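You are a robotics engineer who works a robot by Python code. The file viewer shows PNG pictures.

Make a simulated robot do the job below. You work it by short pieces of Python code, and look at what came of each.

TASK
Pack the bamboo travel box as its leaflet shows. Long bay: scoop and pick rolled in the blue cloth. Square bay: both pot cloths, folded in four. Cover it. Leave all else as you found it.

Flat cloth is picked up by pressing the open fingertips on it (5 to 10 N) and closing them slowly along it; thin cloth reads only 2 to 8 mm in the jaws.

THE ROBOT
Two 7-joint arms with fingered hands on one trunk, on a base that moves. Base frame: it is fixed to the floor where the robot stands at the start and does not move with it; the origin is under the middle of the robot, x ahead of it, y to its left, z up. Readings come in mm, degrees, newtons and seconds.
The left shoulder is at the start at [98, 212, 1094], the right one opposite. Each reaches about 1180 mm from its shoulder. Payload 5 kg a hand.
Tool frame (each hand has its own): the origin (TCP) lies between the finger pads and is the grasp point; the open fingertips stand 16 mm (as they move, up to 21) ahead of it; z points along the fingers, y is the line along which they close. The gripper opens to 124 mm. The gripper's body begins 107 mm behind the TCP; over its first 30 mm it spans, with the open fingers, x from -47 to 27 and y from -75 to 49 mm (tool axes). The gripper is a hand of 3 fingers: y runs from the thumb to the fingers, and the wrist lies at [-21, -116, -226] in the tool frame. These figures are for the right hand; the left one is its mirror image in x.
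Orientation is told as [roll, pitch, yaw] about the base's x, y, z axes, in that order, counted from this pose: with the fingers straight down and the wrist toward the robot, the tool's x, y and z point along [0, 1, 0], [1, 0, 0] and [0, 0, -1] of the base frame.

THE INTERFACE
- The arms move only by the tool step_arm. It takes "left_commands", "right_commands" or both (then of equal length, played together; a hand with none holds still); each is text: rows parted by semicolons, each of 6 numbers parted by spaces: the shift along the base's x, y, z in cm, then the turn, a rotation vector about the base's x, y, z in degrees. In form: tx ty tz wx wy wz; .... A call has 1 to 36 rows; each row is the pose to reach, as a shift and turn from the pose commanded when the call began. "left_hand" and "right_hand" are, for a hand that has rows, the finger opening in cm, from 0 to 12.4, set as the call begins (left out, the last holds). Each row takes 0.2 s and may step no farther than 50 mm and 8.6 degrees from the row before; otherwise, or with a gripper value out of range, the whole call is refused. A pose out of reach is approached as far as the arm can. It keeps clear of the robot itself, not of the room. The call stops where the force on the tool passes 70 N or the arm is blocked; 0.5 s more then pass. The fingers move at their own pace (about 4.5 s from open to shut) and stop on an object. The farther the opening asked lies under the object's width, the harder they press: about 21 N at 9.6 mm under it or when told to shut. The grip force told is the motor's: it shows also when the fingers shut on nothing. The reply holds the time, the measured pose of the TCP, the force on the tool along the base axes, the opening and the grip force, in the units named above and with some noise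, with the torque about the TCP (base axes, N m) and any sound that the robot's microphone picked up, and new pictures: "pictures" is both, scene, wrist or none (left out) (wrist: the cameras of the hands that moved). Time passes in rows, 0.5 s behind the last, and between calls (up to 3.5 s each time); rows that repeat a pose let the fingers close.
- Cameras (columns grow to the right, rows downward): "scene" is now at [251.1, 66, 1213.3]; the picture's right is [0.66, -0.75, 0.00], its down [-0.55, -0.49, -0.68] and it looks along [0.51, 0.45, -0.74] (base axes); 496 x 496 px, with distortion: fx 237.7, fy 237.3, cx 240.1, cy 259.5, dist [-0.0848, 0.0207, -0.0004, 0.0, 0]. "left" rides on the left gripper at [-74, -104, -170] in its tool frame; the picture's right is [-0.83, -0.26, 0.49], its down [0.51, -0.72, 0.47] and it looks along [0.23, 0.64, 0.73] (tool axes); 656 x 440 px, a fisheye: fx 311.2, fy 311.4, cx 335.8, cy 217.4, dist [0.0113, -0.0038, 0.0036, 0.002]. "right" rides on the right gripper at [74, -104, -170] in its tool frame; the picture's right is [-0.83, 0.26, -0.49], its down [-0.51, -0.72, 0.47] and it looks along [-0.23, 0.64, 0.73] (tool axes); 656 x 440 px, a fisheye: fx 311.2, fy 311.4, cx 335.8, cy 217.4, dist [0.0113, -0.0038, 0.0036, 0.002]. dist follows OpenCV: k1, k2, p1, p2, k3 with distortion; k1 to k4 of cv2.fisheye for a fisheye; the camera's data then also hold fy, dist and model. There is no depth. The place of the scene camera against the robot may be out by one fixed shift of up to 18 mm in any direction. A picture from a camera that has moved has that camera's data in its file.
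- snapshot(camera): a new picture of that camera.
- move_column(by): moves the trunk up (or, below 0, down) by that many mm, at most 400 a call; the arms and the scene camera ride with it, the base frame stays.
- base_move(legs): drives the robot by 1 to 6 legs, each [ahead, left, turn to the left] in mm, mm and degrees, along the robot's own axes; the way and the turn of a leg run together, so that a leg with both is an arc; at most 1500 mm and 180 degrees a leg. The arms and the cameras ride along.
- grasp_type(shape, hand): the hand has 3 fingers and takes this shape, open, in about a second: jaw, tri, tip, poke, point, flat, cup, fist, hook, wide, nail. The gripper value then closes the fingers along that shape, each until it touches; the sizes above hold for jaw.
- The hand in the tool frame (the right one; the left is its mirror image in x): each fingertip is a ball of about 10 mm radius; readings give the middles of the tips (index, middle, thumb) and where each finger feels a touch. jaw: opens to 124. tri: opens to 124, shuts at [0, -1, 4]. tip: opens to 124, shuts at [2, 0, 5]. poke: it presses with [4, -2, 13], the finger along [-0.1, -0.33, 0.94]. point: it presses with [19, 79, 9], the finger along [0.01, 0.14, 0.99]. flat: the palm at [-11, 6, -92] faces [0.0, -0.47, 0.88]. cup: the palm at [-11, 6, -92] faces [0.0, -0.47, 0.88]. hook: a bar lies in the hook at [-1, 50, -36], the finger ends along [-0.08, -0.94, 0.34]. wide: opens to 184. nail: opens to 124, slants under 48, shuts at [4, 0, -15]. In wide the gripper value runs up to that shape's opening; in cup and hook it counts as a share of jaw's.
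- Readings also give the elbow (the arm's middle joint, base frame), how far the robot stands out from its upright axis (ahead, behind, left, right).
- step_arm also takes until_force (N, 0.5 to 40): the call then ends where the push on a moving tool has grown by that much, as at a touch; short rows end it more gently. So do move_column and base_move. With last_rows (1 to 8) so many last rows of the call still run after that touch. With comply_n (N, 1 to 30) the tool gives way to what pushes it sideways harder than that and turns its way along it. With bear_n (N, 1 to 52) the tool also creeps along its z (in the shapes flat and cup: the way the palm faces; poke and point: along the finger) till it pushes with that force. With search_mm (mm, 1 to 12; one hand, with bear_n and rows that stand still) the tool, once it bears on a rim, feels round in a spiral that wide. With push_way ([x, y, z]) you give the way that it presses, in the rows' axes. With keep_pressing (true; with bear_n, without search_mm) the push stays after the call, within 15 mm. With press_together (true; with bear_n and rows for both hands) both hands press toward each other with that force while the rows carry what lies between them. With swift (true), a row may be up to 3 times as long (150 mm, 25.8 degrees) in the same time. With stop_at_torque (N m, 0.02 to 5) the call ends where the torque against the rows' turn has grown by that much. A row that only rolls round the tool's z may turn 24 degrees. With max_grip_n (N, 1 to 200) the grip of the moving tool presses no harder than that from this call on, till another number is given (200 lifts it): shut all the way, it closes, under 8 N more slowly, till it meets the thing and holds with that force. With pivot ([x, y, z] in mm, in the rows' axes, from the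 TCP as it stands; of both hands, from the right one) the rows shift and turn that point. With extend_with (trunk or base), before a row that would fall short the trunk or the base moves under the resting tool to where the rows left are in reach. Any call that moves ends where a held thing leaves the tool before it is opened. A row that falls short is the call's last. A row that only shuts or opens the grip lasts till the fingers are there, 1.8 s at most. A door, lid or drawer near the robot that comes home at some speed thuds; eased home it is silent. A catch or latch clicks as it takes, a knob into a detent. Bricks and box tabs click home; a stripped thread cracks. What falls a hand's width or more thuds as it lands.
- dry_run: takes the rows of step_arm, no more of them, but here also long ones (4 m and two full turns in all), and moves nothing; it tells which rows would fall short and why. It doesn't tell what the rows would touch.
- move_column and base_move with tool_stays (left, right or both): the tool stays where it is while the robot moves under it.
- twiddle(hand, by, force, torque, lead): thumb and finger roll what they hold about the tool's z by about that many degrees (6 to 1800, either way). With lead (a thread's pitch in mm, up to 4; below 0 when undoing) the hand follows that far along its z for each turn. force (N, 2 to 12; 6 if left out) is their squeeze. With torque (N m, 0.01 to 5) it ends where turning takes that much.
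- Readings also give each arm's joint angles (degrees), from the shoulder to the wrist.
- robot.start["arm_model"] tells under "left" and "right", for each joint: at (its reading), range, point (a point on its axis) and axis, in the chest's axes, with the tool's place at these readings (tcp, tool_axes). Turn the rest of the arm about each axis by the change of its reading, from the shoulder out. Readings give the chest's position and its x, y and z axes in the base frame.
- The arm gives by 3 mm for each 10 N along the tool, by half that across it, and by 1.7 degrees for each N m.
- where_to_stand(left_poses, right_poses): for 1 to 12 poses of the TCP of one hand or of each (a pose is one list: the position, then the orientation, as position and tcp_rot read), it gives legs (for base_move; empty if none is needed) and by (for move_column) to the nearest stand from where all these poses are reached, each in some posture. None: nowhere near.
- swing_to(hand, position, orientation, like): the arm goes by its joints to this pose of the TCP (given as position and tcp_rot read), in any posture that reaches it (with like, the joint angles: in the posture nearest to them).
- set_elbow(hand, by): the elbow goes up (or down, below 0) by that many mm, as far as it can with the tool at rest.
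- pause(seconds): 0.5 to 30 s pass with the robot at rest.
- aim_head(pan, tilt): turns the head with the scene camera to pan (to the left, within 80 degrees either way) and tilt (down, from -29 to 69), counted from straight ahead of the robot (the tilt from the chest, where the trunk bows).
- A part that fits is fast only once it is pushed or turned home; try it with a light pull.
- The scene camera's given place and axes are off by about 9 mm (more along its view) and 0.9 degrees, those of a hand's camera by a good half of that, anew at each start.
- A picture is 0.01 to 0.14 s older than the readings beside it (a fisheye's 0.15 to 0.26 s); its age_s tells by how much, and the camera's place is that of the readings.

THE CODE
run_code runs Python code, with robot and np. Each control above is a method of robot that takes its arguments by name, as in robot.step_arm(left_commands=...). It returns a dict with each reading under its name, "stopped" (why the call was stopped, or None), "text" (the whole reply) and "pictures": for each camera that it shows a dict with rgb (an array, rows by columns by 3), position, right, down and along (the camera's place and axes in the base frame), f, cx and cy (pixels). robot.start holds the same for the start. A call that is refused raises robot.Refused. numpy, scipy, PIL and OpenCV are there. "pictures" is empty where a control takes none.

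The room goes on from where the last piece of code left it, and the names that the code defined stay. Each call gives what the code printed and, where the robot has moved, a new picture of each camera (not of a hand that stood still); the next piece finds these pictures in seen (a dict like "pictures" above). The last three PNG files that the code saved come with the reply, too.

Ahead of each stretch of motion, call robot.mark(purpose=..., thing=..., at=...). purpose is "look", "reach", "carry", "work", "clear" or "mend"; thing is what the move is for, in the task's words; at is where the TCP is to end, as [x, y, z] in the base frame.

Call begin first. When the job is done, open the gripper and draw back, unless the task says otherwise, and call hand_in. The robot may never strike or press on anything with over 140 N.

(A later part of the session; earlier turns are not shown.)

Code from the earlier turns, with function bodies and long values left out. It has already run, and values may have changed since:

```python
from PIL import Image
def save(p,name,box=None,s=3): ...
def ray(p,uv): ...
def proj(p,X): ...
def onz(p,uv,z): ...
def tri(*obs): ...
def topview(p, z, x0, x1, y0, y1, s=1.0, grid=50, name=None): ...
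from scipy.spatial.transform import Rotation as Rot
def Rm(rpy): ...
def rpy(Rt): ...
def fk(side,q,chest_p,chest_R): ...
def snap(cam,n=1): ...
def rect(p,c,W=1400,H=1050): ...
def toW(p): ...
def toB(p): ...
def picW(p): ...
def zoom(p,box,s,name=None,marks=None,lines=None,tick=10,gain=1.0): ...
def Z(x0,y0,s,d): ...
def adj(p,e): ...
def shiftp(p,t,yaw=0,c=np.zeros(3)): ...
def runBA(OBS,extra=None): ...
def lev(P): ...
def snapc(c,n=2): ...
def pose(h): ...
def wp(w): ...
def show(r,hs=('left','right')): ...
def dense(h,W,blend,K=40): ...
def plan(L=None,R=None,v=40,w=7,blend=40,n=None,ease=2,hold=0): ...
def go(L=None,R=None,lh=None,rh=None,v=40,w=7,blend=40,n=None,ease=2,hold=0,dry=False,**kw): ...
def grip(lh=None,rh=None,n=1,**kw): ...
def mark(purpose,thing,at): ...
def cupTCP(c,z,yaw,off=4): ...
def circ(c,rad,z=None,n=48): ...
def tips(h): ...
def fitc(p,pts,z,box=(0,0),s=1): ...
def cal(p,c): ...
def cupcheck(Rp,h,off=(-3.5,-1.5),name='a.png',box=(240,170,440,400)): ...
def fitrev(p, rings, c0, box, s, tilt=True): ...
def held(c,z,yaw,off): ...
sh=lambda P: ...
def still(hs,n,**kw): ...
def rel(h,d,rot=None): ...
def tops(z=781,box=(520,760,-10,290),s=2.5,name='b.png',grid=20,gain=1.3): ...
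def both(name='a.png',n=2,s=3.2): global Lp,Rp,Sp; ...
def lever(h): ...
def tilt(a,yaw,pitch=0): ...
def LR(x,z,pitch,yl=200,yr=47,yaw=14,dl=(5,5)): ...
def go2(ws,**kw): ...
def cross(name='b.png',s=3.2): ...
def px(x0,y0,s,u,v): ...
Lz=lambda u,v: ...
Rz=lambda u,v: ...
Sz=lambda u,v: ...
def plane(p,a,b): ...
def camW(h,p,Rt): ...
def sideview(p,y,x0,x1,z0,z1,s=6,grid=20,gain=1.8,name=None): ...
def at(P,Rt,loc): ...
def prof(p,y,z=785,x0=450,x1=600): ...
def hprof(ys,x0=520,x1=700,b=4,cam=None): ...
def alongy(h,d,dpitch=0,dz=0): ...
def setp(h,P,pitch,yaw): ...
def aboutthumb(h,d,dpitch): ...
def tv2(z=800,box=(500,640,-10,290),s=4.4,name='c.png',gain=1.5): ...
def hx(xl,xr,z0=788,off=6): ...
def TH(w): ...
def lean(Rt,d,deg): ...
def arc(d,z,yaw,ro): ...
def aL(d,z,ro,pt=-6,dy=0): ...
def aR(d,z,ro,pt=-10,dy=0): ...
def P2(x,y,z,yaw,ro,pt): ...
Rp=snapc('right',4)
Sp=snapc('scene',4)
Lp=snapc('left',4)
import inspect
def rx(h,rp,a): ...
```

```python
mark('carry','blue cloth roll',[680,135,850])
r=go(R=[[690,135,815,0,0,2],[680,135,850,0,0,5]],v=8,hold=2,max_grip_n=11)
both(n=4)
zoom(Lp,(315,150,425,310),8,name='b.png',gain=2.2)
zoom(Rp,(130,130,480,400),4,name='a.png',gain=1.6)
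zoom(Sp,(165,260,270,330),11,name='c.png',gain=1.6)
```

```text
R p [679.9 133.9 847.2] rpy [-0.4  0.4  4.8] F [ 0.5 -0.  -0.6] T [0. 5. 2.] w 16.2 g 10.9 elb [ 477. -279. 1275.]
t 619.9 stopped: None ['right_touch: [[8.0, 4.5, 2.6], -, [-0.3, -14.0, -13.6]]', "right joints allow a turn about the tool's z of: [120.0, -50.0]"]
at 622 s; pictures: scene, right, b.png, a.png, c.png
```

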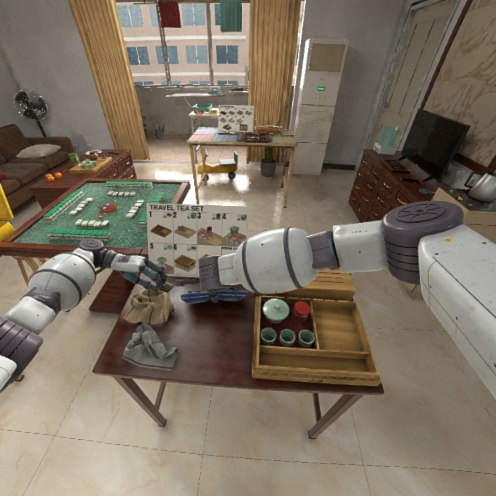

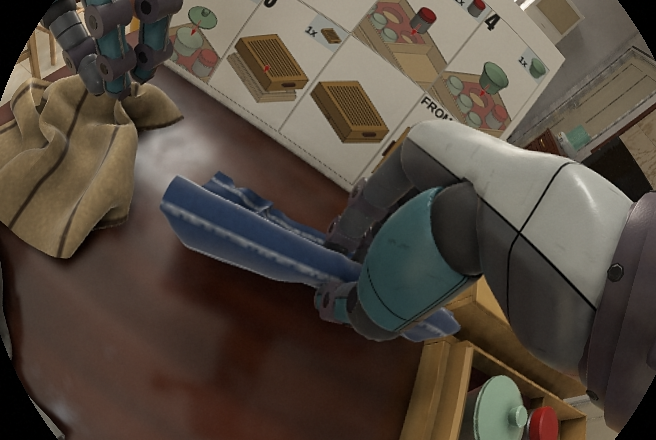

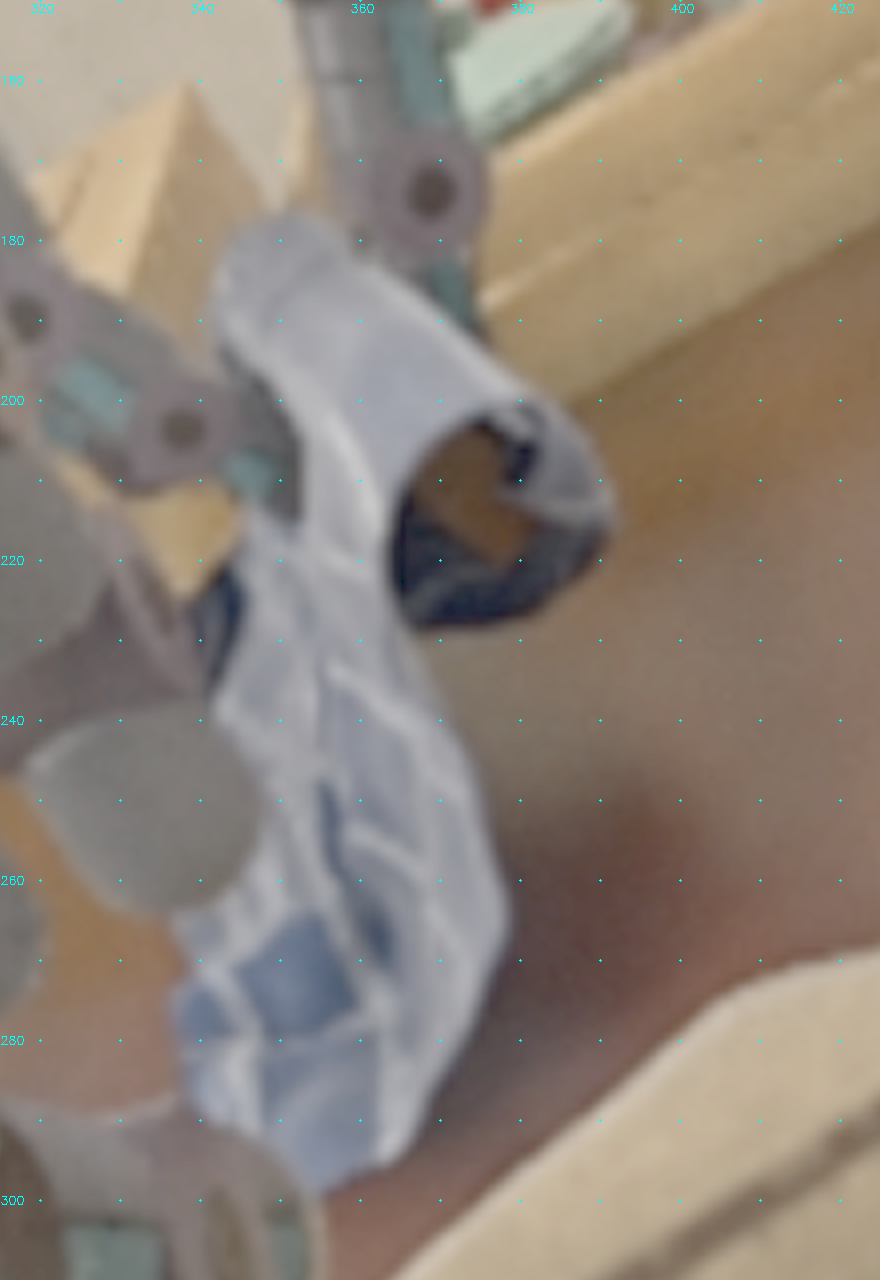

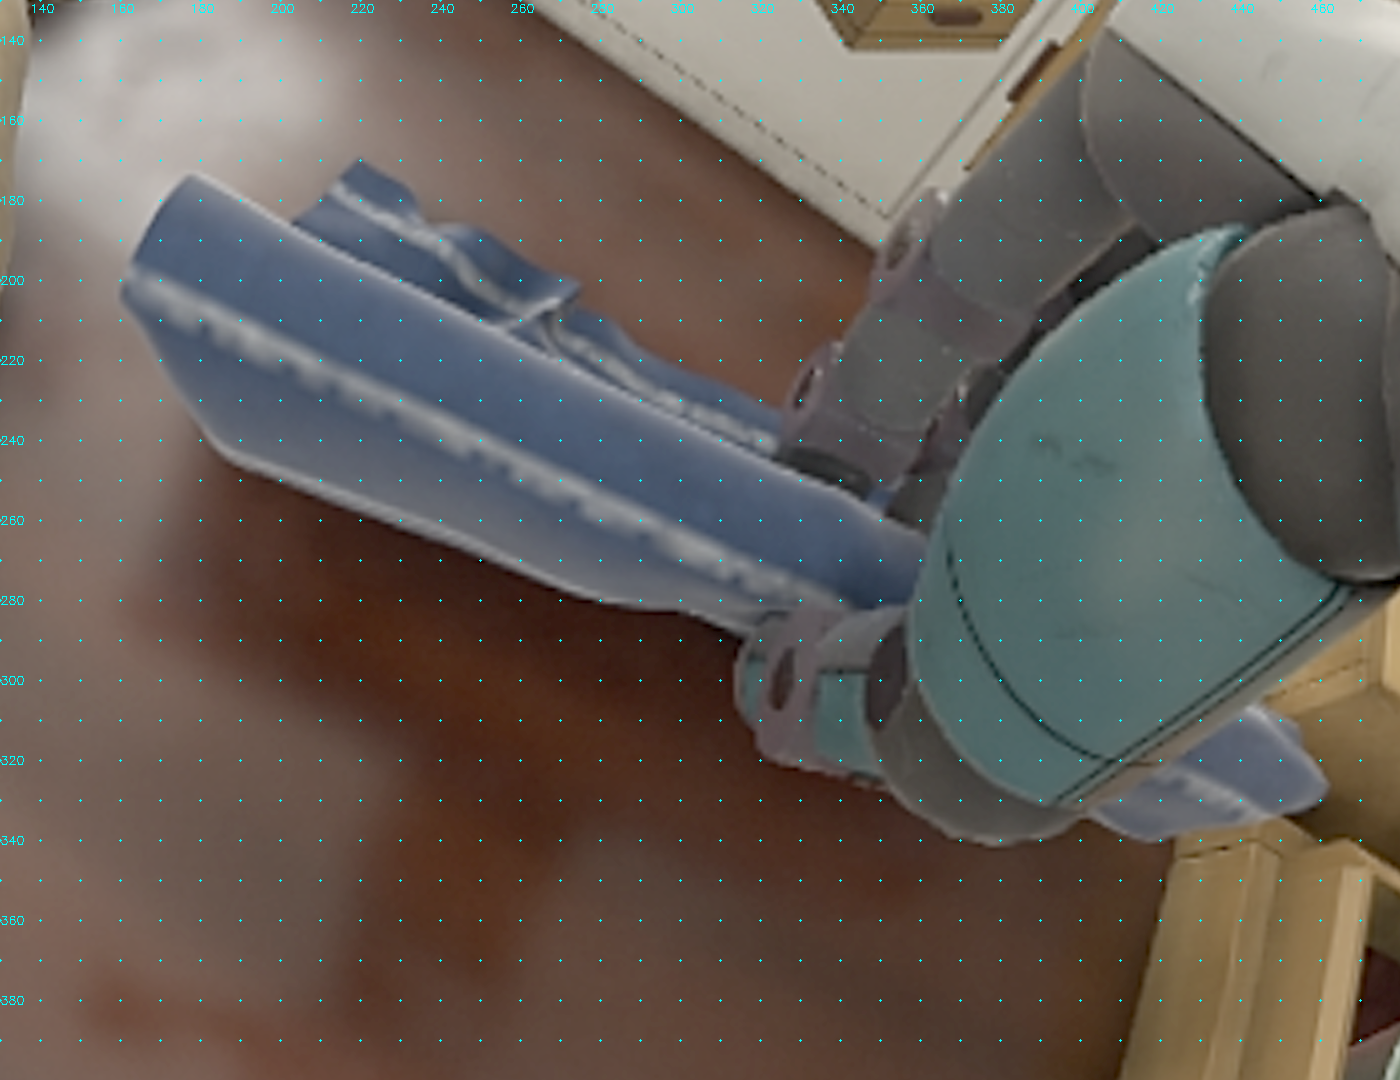

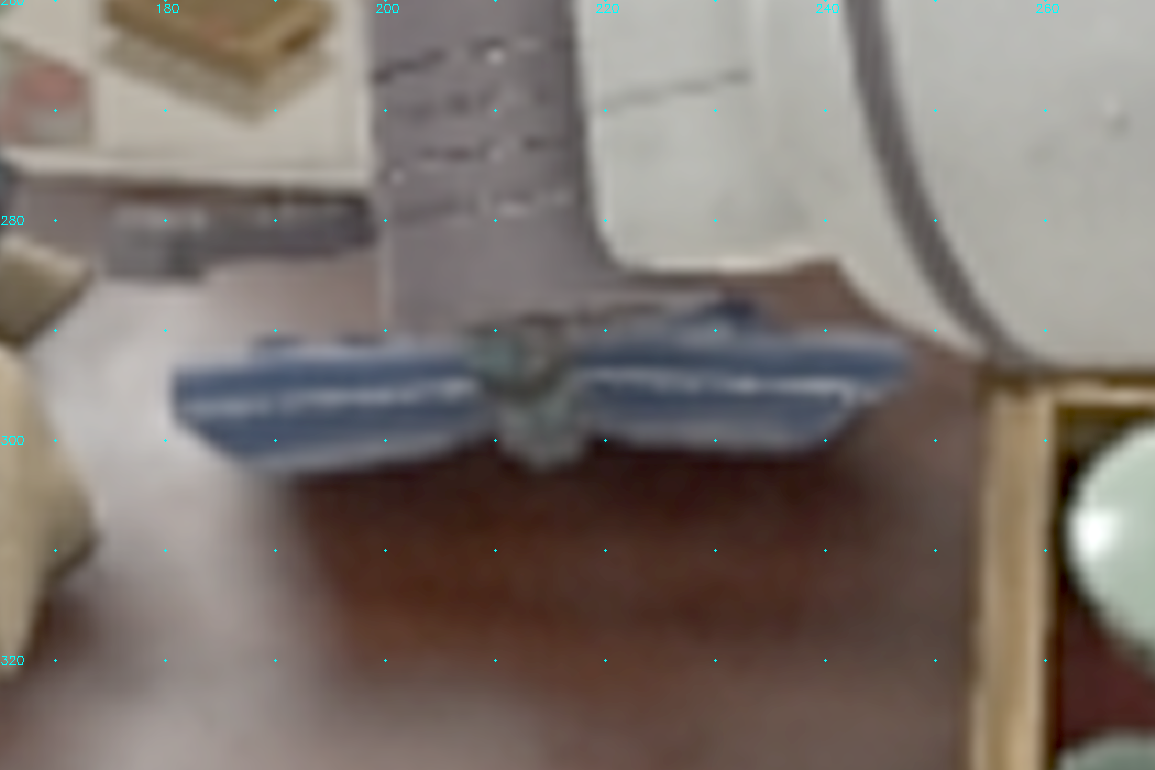

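```python
a=tri((Sp,(181,297)),(Rp,(162,202))); print(a, tri((Lp,(379,201)),(Rp,(162,202))))
for z in (855,862,870):
    print(z,np.round(onz(Sp,(181,297),z)),np.round(onz(Sp,(207,295.7),z)),np.round(onz(Sp,(220,294),z)),np.round(onz(Sp,(242,295.5),z)),np.round(onz(Rp,(162,202),z)),np.round(onz(Rp,(330,279),z)),np.round(onz(Rp,(443,332),z)))
print(tri((Sp,(242,295.5)),(Rp,(443,332))))
```

```text
(array([618.1, 232.6, 910.7]), array([1.7, 1.7])) (array([646.7, 250.5, 865.3]), array([6., 6.]))
855 [661. 251. 855.] [675. 161. 855.] [686. 116. 855.] [686.  37. 855.] [645. 253. 855.] [668. 142. 855.] [681.  38. 855.]
862 [656. 249. 862.] [669. 159. 862.] [681. 115. 862.] [680.  37. 862.] [642. 251. 862.] [663. 144. 862.] [676.  44. 862.]
870 [650. 246. 870.] [663. 157. 870.] [674. 113. 870.] [673.  36. 870.] [638. 248. 870.] [658. 147. 870.] [670.  52. 870.]
(array([682.6,  37.2, 855.9]), array([1.8, 1.8]))
at 622 s; pictures: none, as the robot has not moved
```

```python
def Rroll(p): return Rot.from_euler('z',-1.2,degrees=True).as_matrix()@Rot.from_euler('y',p,degrees=True).as_matrix()@Rm([-1,0,-4.5])
mark('carry','blue cloth roll',[372,-222,880])
Rw=[([600,130,885],Rroll(8)),([400,90,895],Rroll(22)),([365,-60,892],Rroll(30)),([368,-222,882],Rroll(32))]
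go(R=Rw,v=34,dry=True)
r=go(R=Rw,v=34,blend=70,hold=2)
both(n=3)
zoom(Sp,(230,280,400,440),7,name='b.png',gain=1.3)
Image.fromarray(Rp['rgb']).resize((1476,990),Image.LANCZOS).save('a.png')
```

```text
DRY [20] every row is in reach
right fingertips at the last pose, as now bent (base frame): [[493.0, 824.0, 870.0], [469.0, 817.0, 870.0], [482.0, 847.0, 889.0]]
R p [ 368.  -221.   882.3] rpy [-3.6 32.  -6.5] F [0.2 1.4 0.1] T [-23.   1.   3.] w 13.3 g 5.3 elb [ 277. -612. 1333.]
t 627.7 stopped: None ["right joints allow a turn about the tool's z of: [100.0, -240.0]"]
at 630 s; pictures: scene, right, b.png, a.png
```

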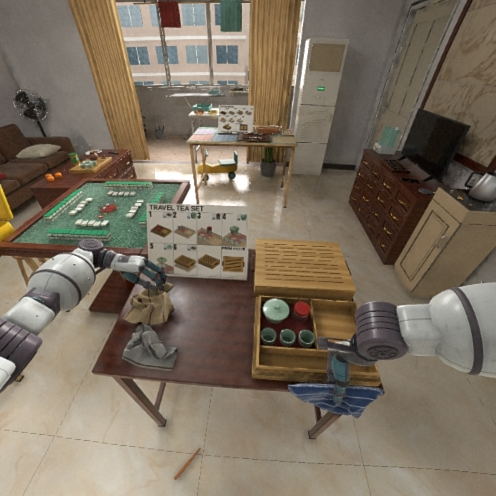

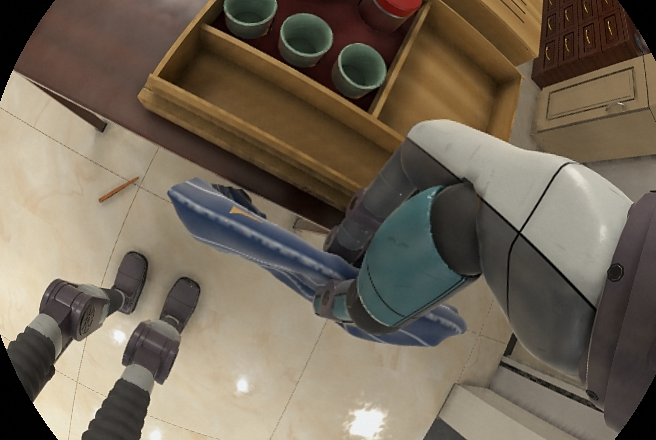

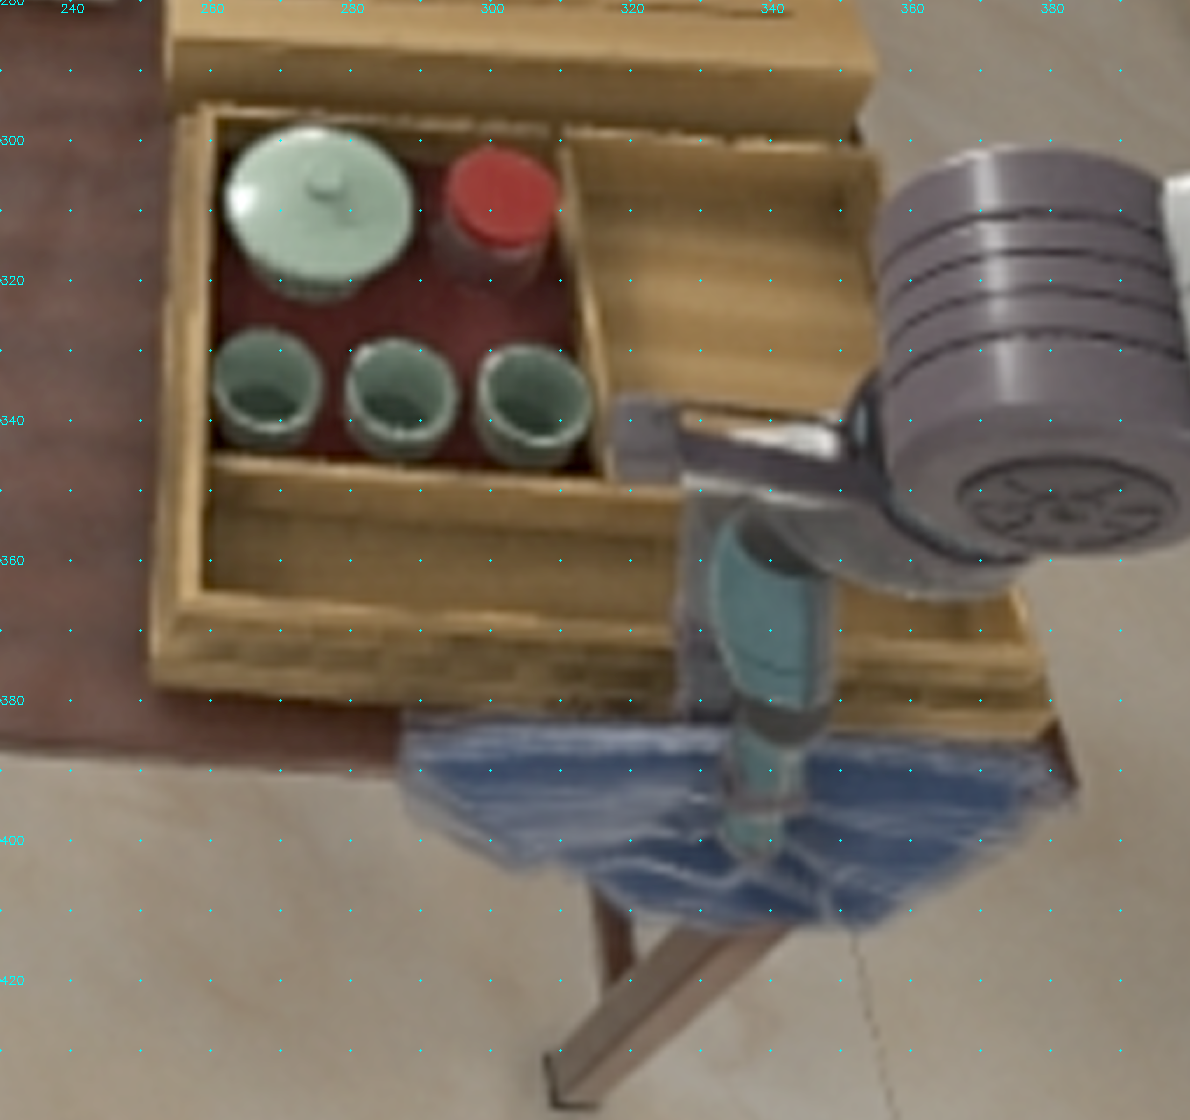

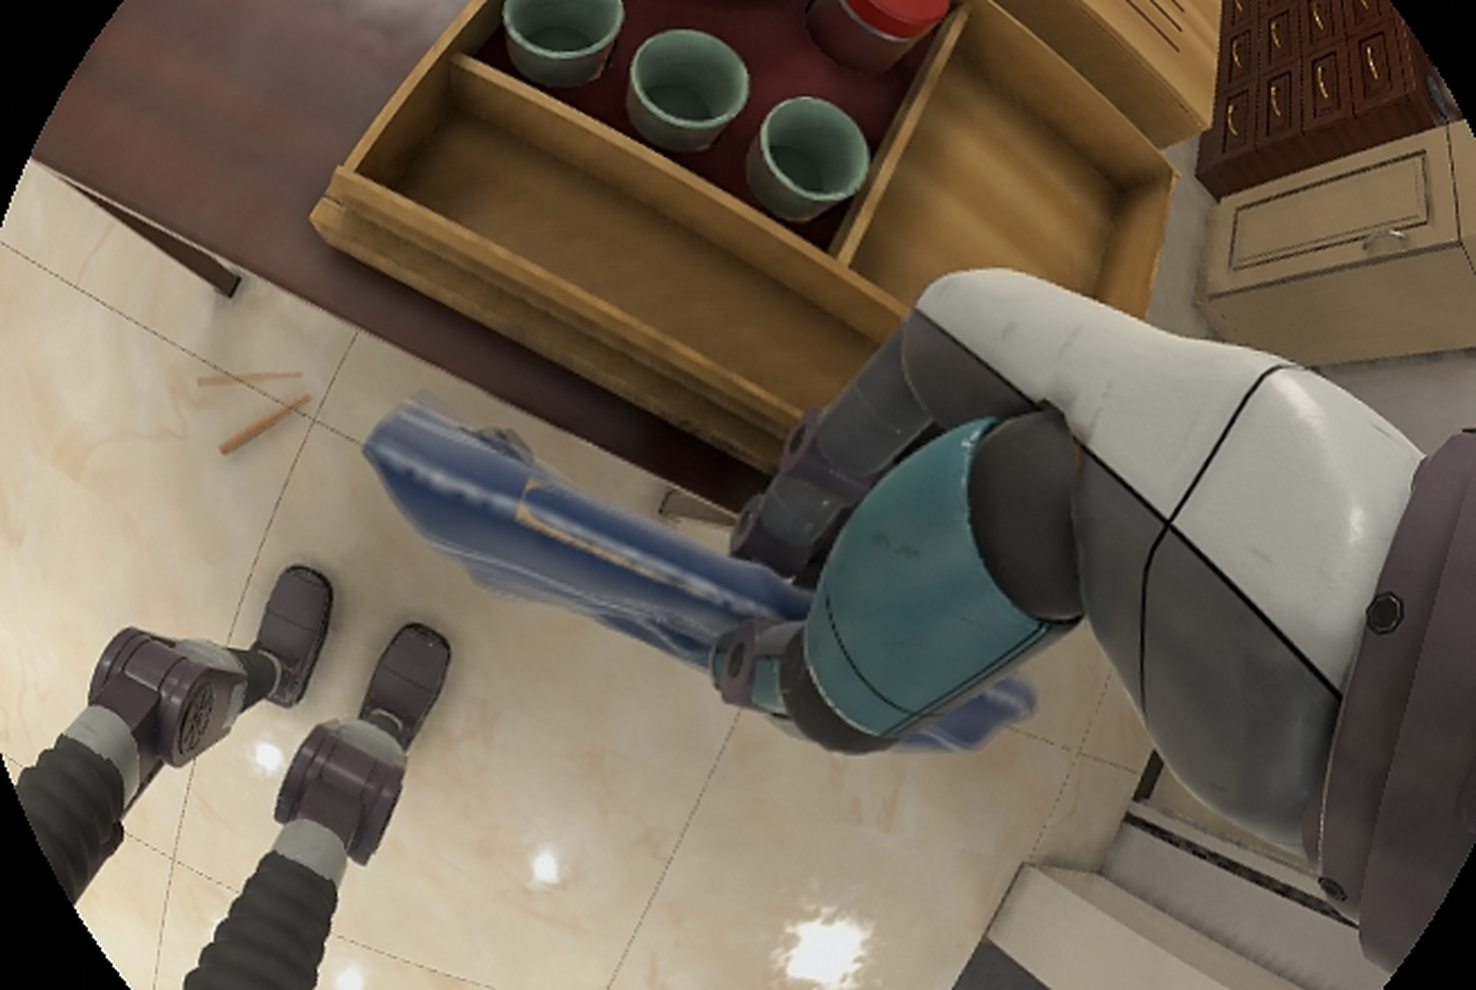

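```python
print(r['text'])
r=robot.pause(seconds=1); print(r['right_opening'] if 'right_opening' in r else [k for k in r.keys()])
both(n=1)
zoom(Sp,(130,340,400,496),5,name='b.png',gain=1.3)
zoom(Rp,(60,120,500,380),3.3,name='a.png',gain=1.4)
Image.fromarray(Lp['rgb']).resize((1312,880),Image.LANCZOS).save('c.png')
```

```text
time_s: 627.7
left_position: [1110.5, 623.7, 868.0]
left_tcp_rot: [0.0, -34.6, -167.8]
left_wrist_force: [0.5, -0.5, 0.6]
left_mean force: [0.66, -0.58, 0.69]
left_ft_torque: [0.03, -0.01, -0.1]
left_gripper_width: 20.8
left_gripper_force: 0.1
left_shape: jaw
left_fingertips: [[-9.2, 20.1, 4.9], [15.9, 20.1, 5.0], [0.0, -20.7, 3.2]]
left_joint angles: [51.8, 37.0, -32.0, 43.6, 118.9, -93.9, -103.4]
left_elbow: [1160.3, 1042.9, 1099.2]
right_position: [483.9, 832.1, 882.3]
right_tcp_rot: [-3.6, 32.0, -84.7]
right_wrist_force: [1.4, 0.1, 0.1]
right_mean force: [1.21, -0.08, 0.03]
right_ft_torque: [-0.04, 0.23, 0.03]
right_gripper_width: 13.3
right_gripper_force: 5.3
right_shape: jaw
right_fingertips: [[9.2, 10.9, 3.6], [-15.8, 16.8, 4.2], [0.3, -12.7, 2.7]]
right_joint angles: [95.9, 59.9, -122.5, 131.8, 57.4, -68.1, 85.0]
right_elbow: [83.0, 841.0, 1333.0]
right joints allow a turn about the tool's z of: [100.0, -240.0]
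trunk travel left (down, up): [-553.0, 11.0]
robot x, y, heading: [625.0, 1237.5, -78.3]
stands out: [770.0, 260.0, 650.0, 700.0]
chest position: [622.6, 1243.8, 1372.5]
chest axes: [[0.2017, -0.9654, -0.1655], [0.9789, 0.2045, 0.0], [0.0339, -0.162, 0.9862]]
head pan, tilt: [5.0, 41.9]
['stopped', 'text', 'time_s', 'left_position', 'left_tcp_rot', 'left_wrist_force', 'left_mean force', 'left_ft_torque', 'left_gripper_width', 'left_gripper_force', 'left_shape', 'left_fingertips', 'left_joint angles', 'left_elbow', 'right_position', 'right_tcp_rot', 'right_wrist_force', 'right_mean force', 'right_ft_torque', 'right_gripper_width', 'right_gripper_force', 'right_shape', 'right_fingertips', 'right_touch', 'right_joint angles', 'right_elbow', 'trunk travel left (down, up)', 'robot x, y, heading', 'stands out', 'chest position', 'chest axes', 'head pan, tilt', 'pictures']
at 632 s; pictures: scene, b.png, a.png, c.png
```

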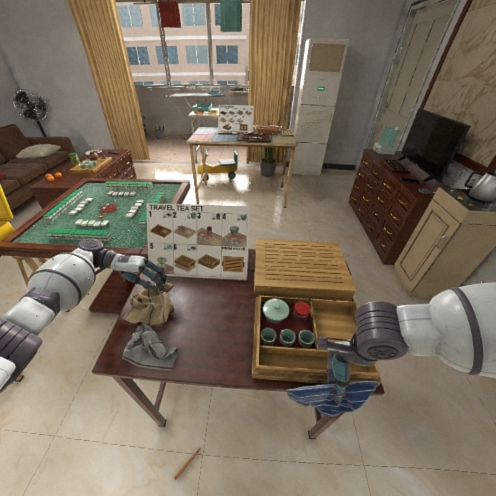

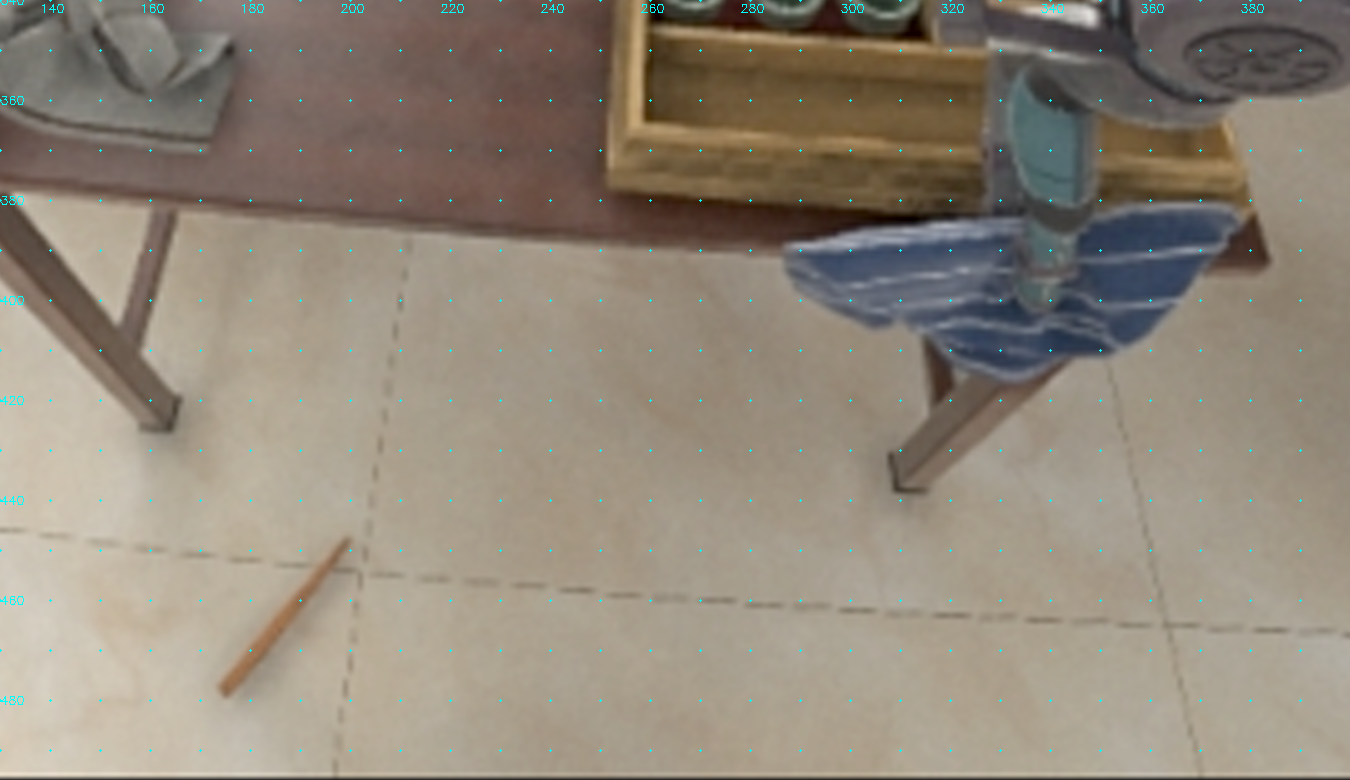

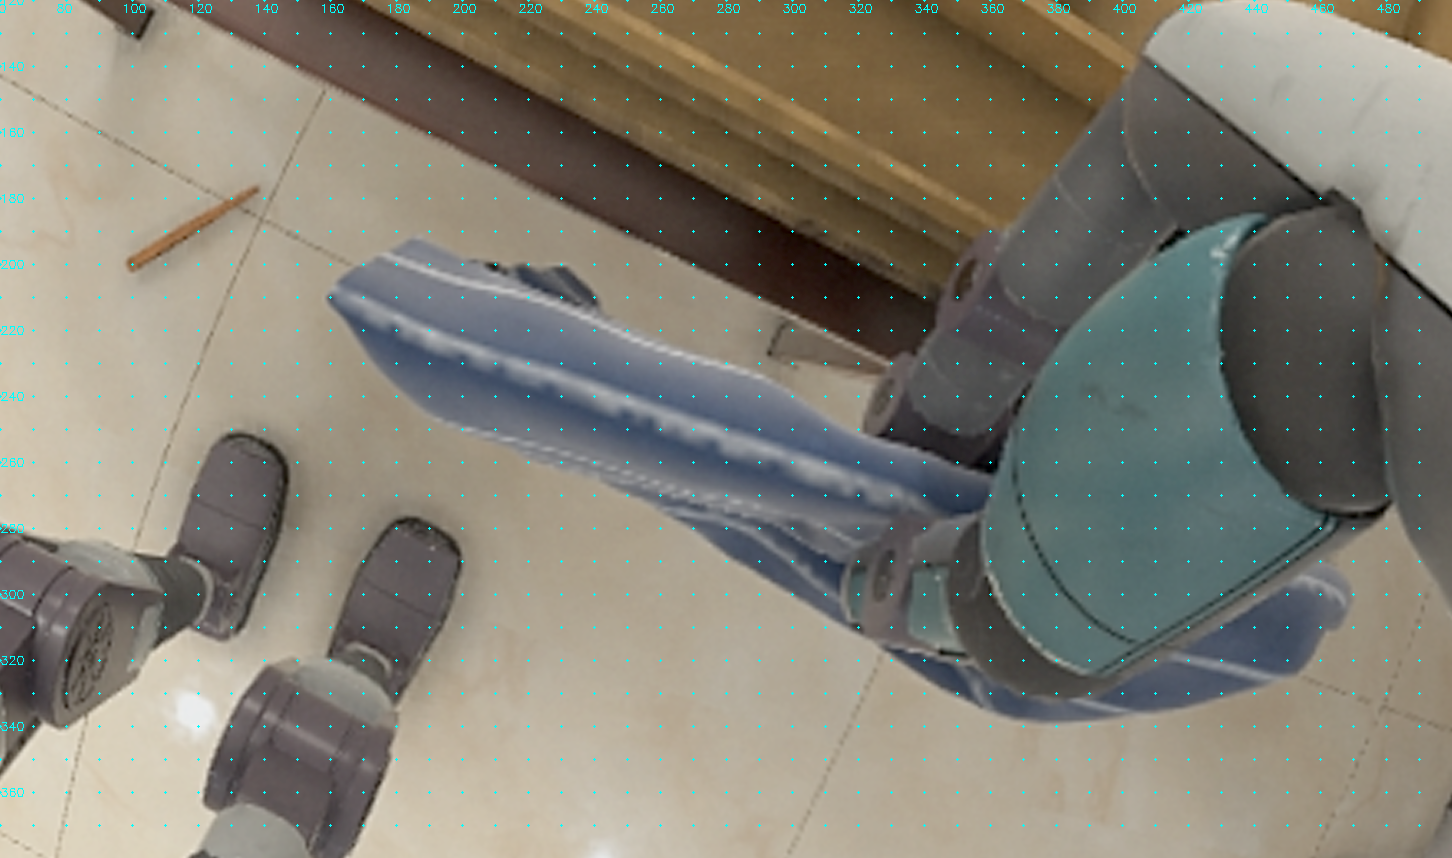

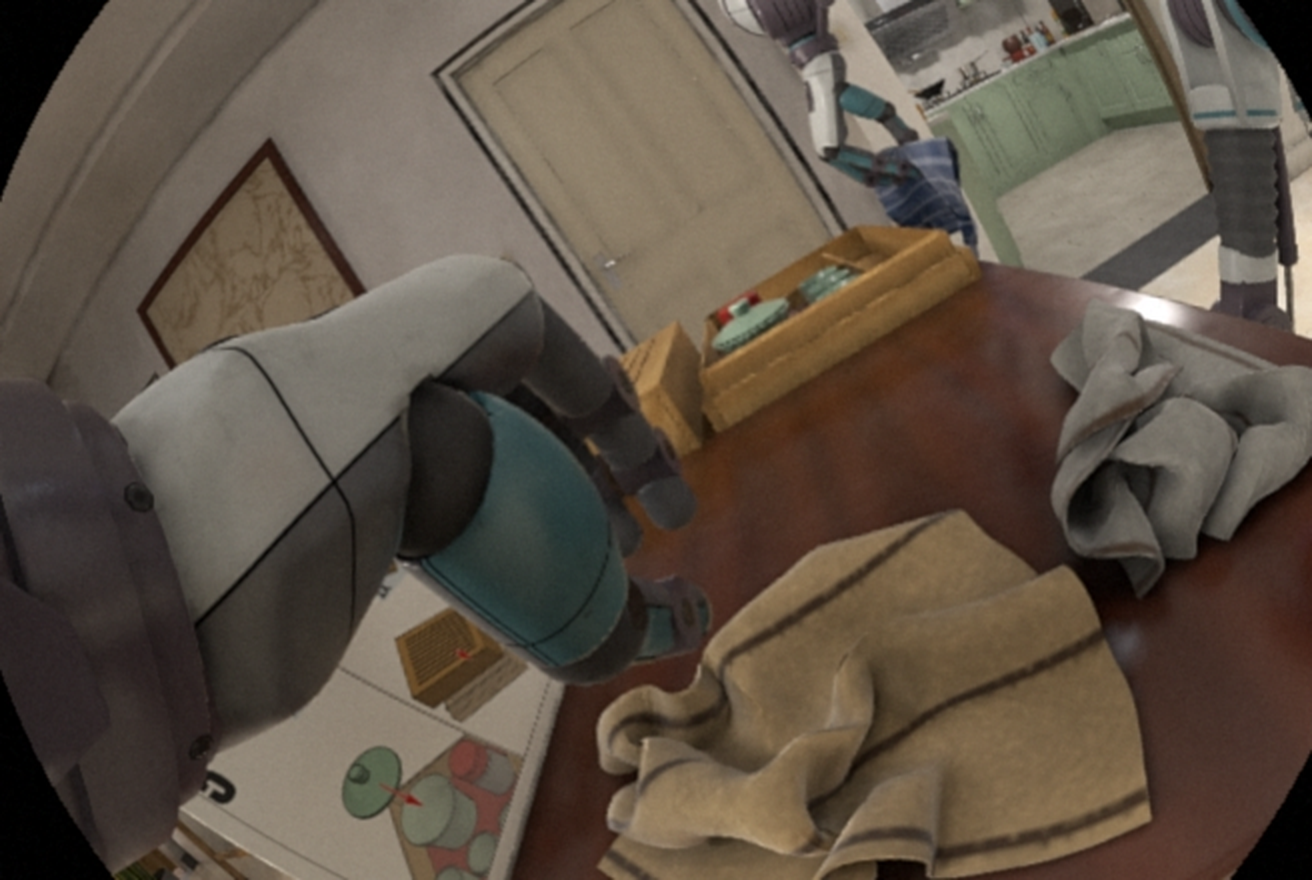

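```python
print(r['right_gripper_width'],r['right_gripper_force'],r['right_touch'],r['right_fingertips'])
print(tri((Sp,(175,478)),(Rp,(100,200))),tri((Sp,(199.5,448)),(Rp,(137,177))))
print(onz(Sp,(175,478),6),onz(Sp,(199.5,448),6),onz(Rp,(100,200),6),onz(Rp,(137,177),6))
print('legs',onz(Sp,(161,426),0),onz(Sp,(311,438),0),'feet',onz(Rp,(135,251),20),onz(Rp,(190,277),20))
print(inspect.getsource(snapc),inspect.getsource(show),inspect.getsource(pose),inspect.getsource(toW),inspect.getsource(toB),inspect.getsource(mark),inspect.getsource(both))
zoom(Lp,(400,40,520,140),10,name='c.png',gain=1.6)
```

```text
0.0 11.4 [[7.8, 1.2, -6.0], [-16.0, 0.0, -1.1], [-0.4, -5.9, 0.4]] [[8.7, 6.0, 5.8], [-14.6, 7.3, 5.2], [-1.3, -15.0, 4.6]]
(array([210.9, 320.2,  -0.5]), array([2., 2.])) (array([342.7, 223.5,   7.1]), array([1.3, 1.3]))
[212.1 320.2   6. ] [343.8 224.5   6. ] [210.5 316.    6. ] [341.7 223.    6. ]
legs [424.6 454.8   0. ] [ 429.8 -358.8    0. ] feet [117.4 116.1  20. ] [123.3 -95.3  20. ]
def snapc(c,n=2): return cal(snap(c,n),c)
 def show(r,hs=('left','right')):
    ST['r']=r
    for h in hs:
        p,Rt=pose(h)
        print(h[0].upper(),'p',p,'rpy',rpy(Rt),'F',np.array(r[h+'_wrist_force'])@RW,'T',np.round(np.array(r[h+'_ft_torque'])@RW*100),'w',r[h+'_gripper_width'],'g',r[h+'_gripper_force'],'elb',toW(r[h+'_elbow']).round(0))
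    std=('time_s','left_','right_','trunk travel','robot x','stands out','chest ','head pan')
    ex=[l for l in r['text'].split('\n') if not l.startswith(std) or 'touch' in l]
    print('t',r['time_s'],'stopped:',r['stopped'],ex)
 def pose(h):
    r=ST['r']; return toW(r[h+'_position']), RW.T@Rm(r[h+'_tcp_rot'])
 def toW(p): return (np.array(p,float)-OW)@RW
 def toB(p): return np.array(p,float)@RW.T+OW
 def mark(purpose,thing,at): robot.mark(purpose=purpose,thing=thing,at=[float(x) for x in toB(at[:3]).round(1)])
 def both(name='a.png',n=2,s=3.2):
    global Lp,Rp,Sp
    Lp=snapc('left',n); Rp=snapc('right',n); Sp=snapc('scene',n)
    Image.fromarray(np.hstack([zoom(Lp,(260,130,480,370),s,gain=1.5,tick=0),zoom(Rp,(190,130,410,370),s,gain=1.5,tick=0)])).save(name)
at 632 s; pictures: c.png
```

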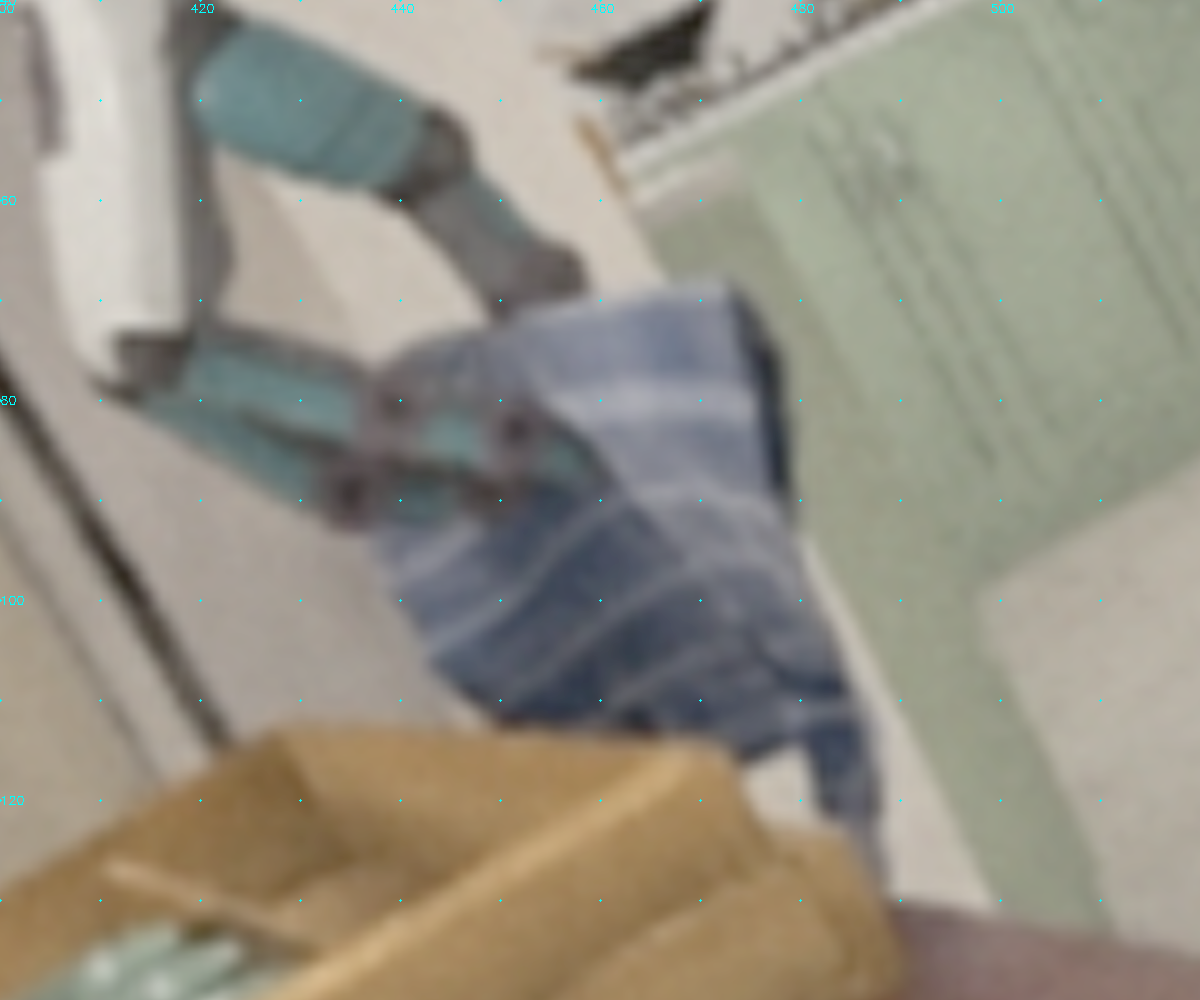

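```python
mark('mend','blue cloth with scoop',[560,128,808])
r=go(R=[[366,-100,880,0,38,-8],[366,100,868,1,44,-8],[368,128,830,2,47,-7],[420,128,817,2,50,-7],[490,128,813,1,50,-7],[560,128,809,1,50,-7]],v=[30,30,16,18,18,18],blend=25,hold=1,max_grip_n=14)
both(n=1)
zoom(Sp,(140,300,260,400),10,name='a.png',gain=1.6)
zoom(Rp,(100,130,520,420),3.5,name='b.png',gain=1.6)
```

```text
R p [560.4 127.4 809.4] rpy [ 1.3 49.7 -6.6] F [0.8 1.7 0.6] T [-28.   4.  14.] w 0.0 g 14.4 elb [ 463. -270. 1216.]
t 637.8 stopped: None ['right_touch: [[9.3, 1.7, -5.7], [-16.1, -0.2, -2.1], [0.1, -4.5, 1.3]]', "right joints allow a turn about the tool's z of: [80.0, -120.0]"]
at 638 s; pictures: scene, right, a.png, b.png
```

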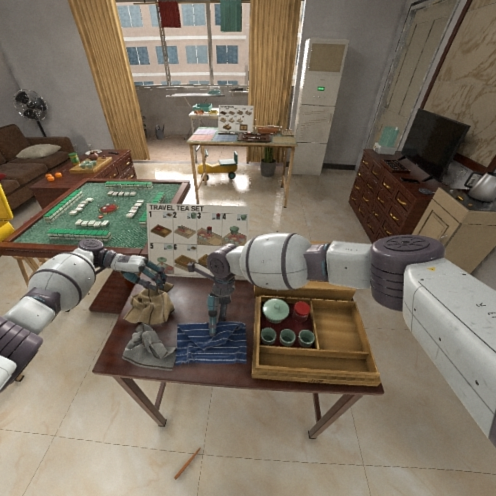

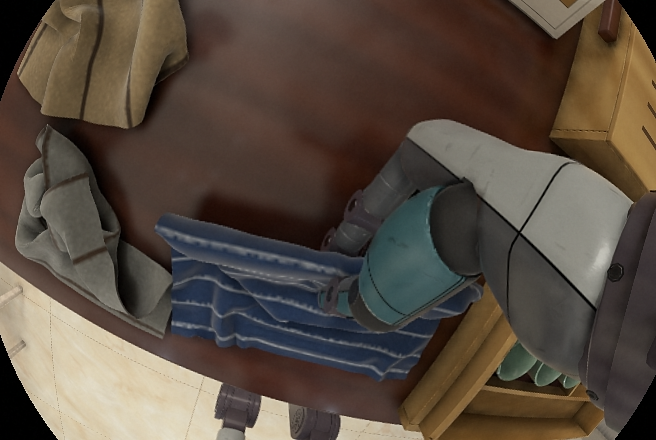

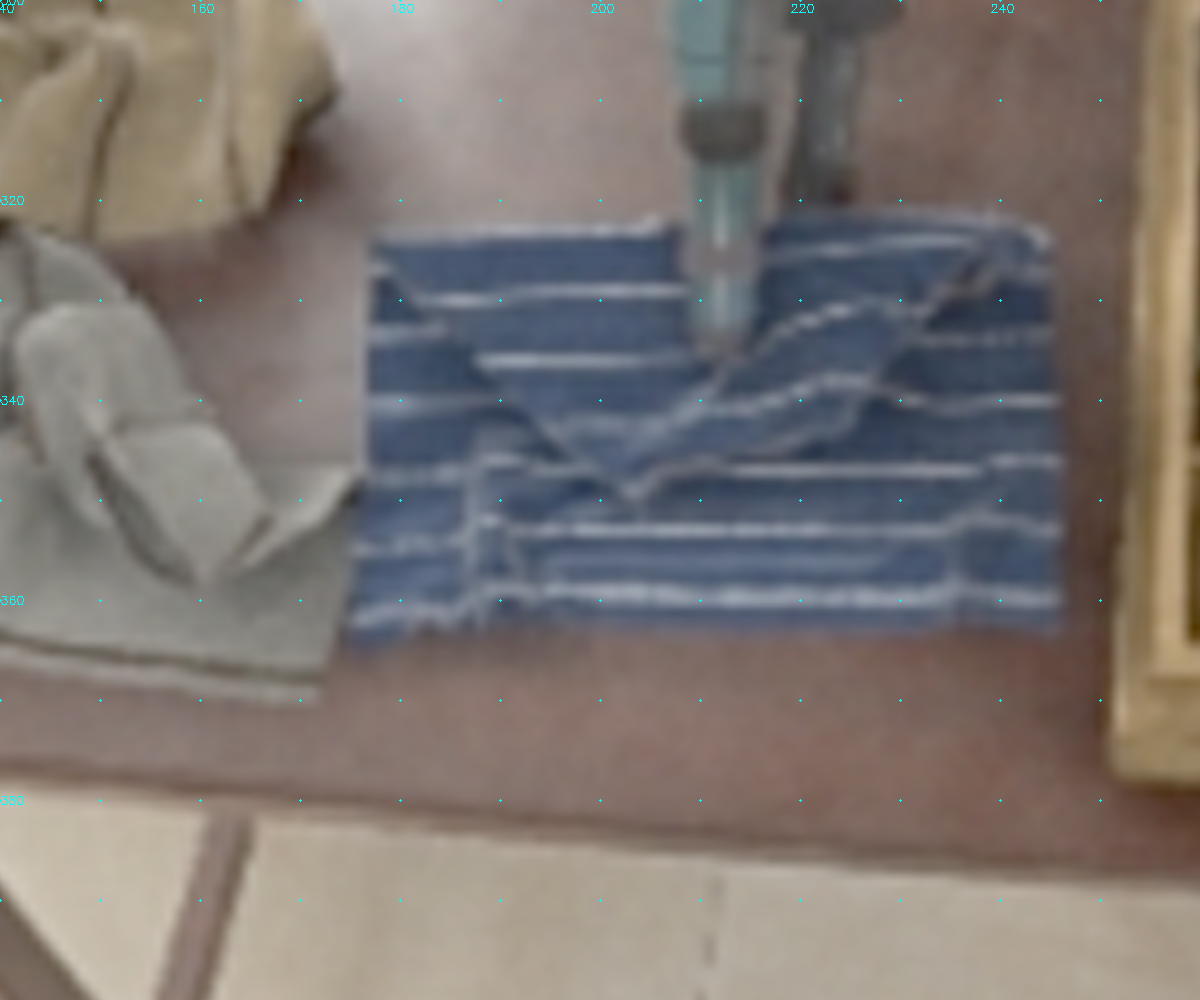

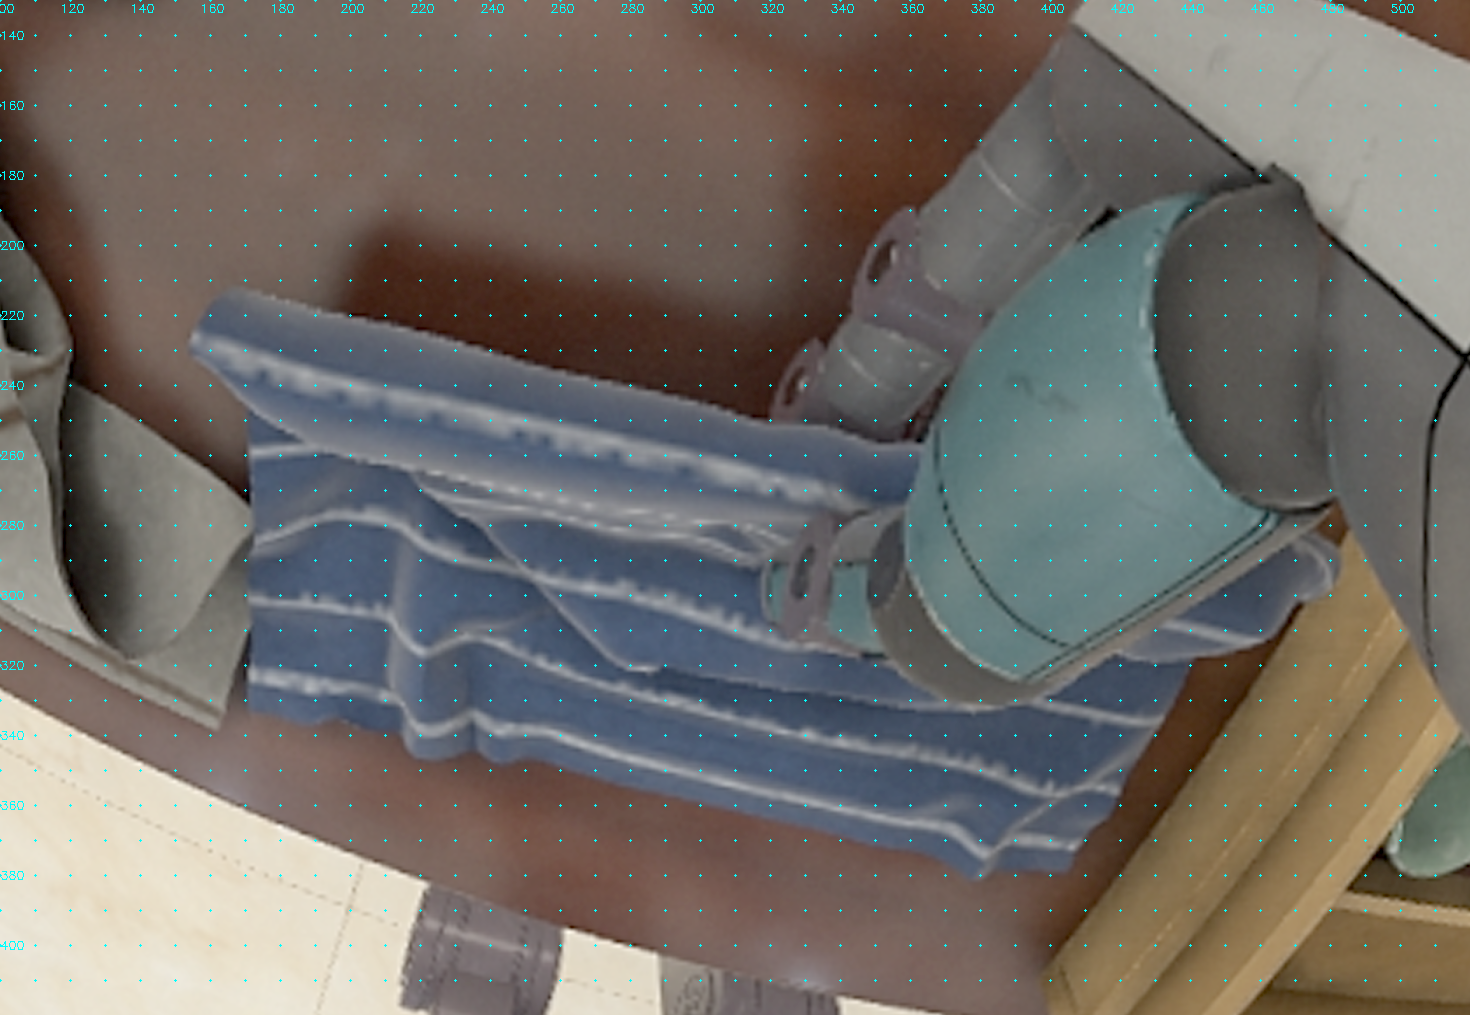

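```python
mark('mend','blue cloth with scoop',[615,132,816])
r=go(R=[[590,130,808,1,46,-7],[618,132,806,0,36,-6]],v=16)
r=go(R=[[614,132,814,0,28,-6],[614,132,816,0,20,-6]],n=5,ease=0.5,rh=30)
mark('reach','blue cloth',[525,50,850])
r=go(R=[[626,132,822,0,16,-6],[630,128,865,0,10,0],[575,85,875,0,0,48],[528,52,852,0,-1,90]],L=[[690,345,872,0,-30,-90],[640,320,885,0,-20,-90],[570,260,885,0,-8,-90],[530,212,857,0,-1,-90]],v=[8,20,30,30],w=8,hold=1,lh=34,rh=34)
both(n=2)
tv2(783,(470,700,-20,290),3.6,name='c.png',gain=1.6)
im=topview(Sp,783,470,700,-20,290,3.6,grid=20); Image.fromarray((255*(im/255.)**(1/1.8)).astype(np.uint8)).save('b.png')
```

```text
R p [617.3 132.6 805.9] rpy [-0.3 36.2 -6.4] F [0.6 1.5 0.1] T [-27.   8.   7.] w 0.0 g 13.9 elb [ 473. -253. 1238.]
t 639.5 stopped: None ['right_touch: [[8.3, 2.0, -5.5], [-15.9, 0.8, -1.8], [-0.5, -5.5, 0.9]]', "right joints allow a turn about the tool's z of: [80.0, -110.0]"]
R p [614.6 132.2 815.9] rpy [ 0.2 20.1 -5.9] F [0.2 1.1 0.1] T [-20.   4.  -1.] w 29.2 g 0.1 elb [ 477. -269. 1265.]
t 641.0 stopped: None ["right joints allow a turn about the tool's z of: [120.0, -150.0]"]
L p [530.  212.3 857.4] rpy [ -0.2  -1.  -89.9] F [ 0.3  0.4 -0.4] T [-7.  7. -2.] w 34.0 g 0.2 elb [ 183.  577. 1111.]
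R p [527.7  51.4 851.8] rpy [-0.2 -1.2 90. ] F [-0.   0.4  0.1] T [-10.   0.   3.] w 33.0 g 0.0 elb [ 476. -318. 1434.]
t 645.7 stopped: None ["left joints allow a turn about the tool's z of: [150.0, -150.0]", "right joints allow a turn about the tool's z of: [170.0, 0.0]"]
at 646 s; pictures: scene, right, left, a.png, c.png, b.png
```

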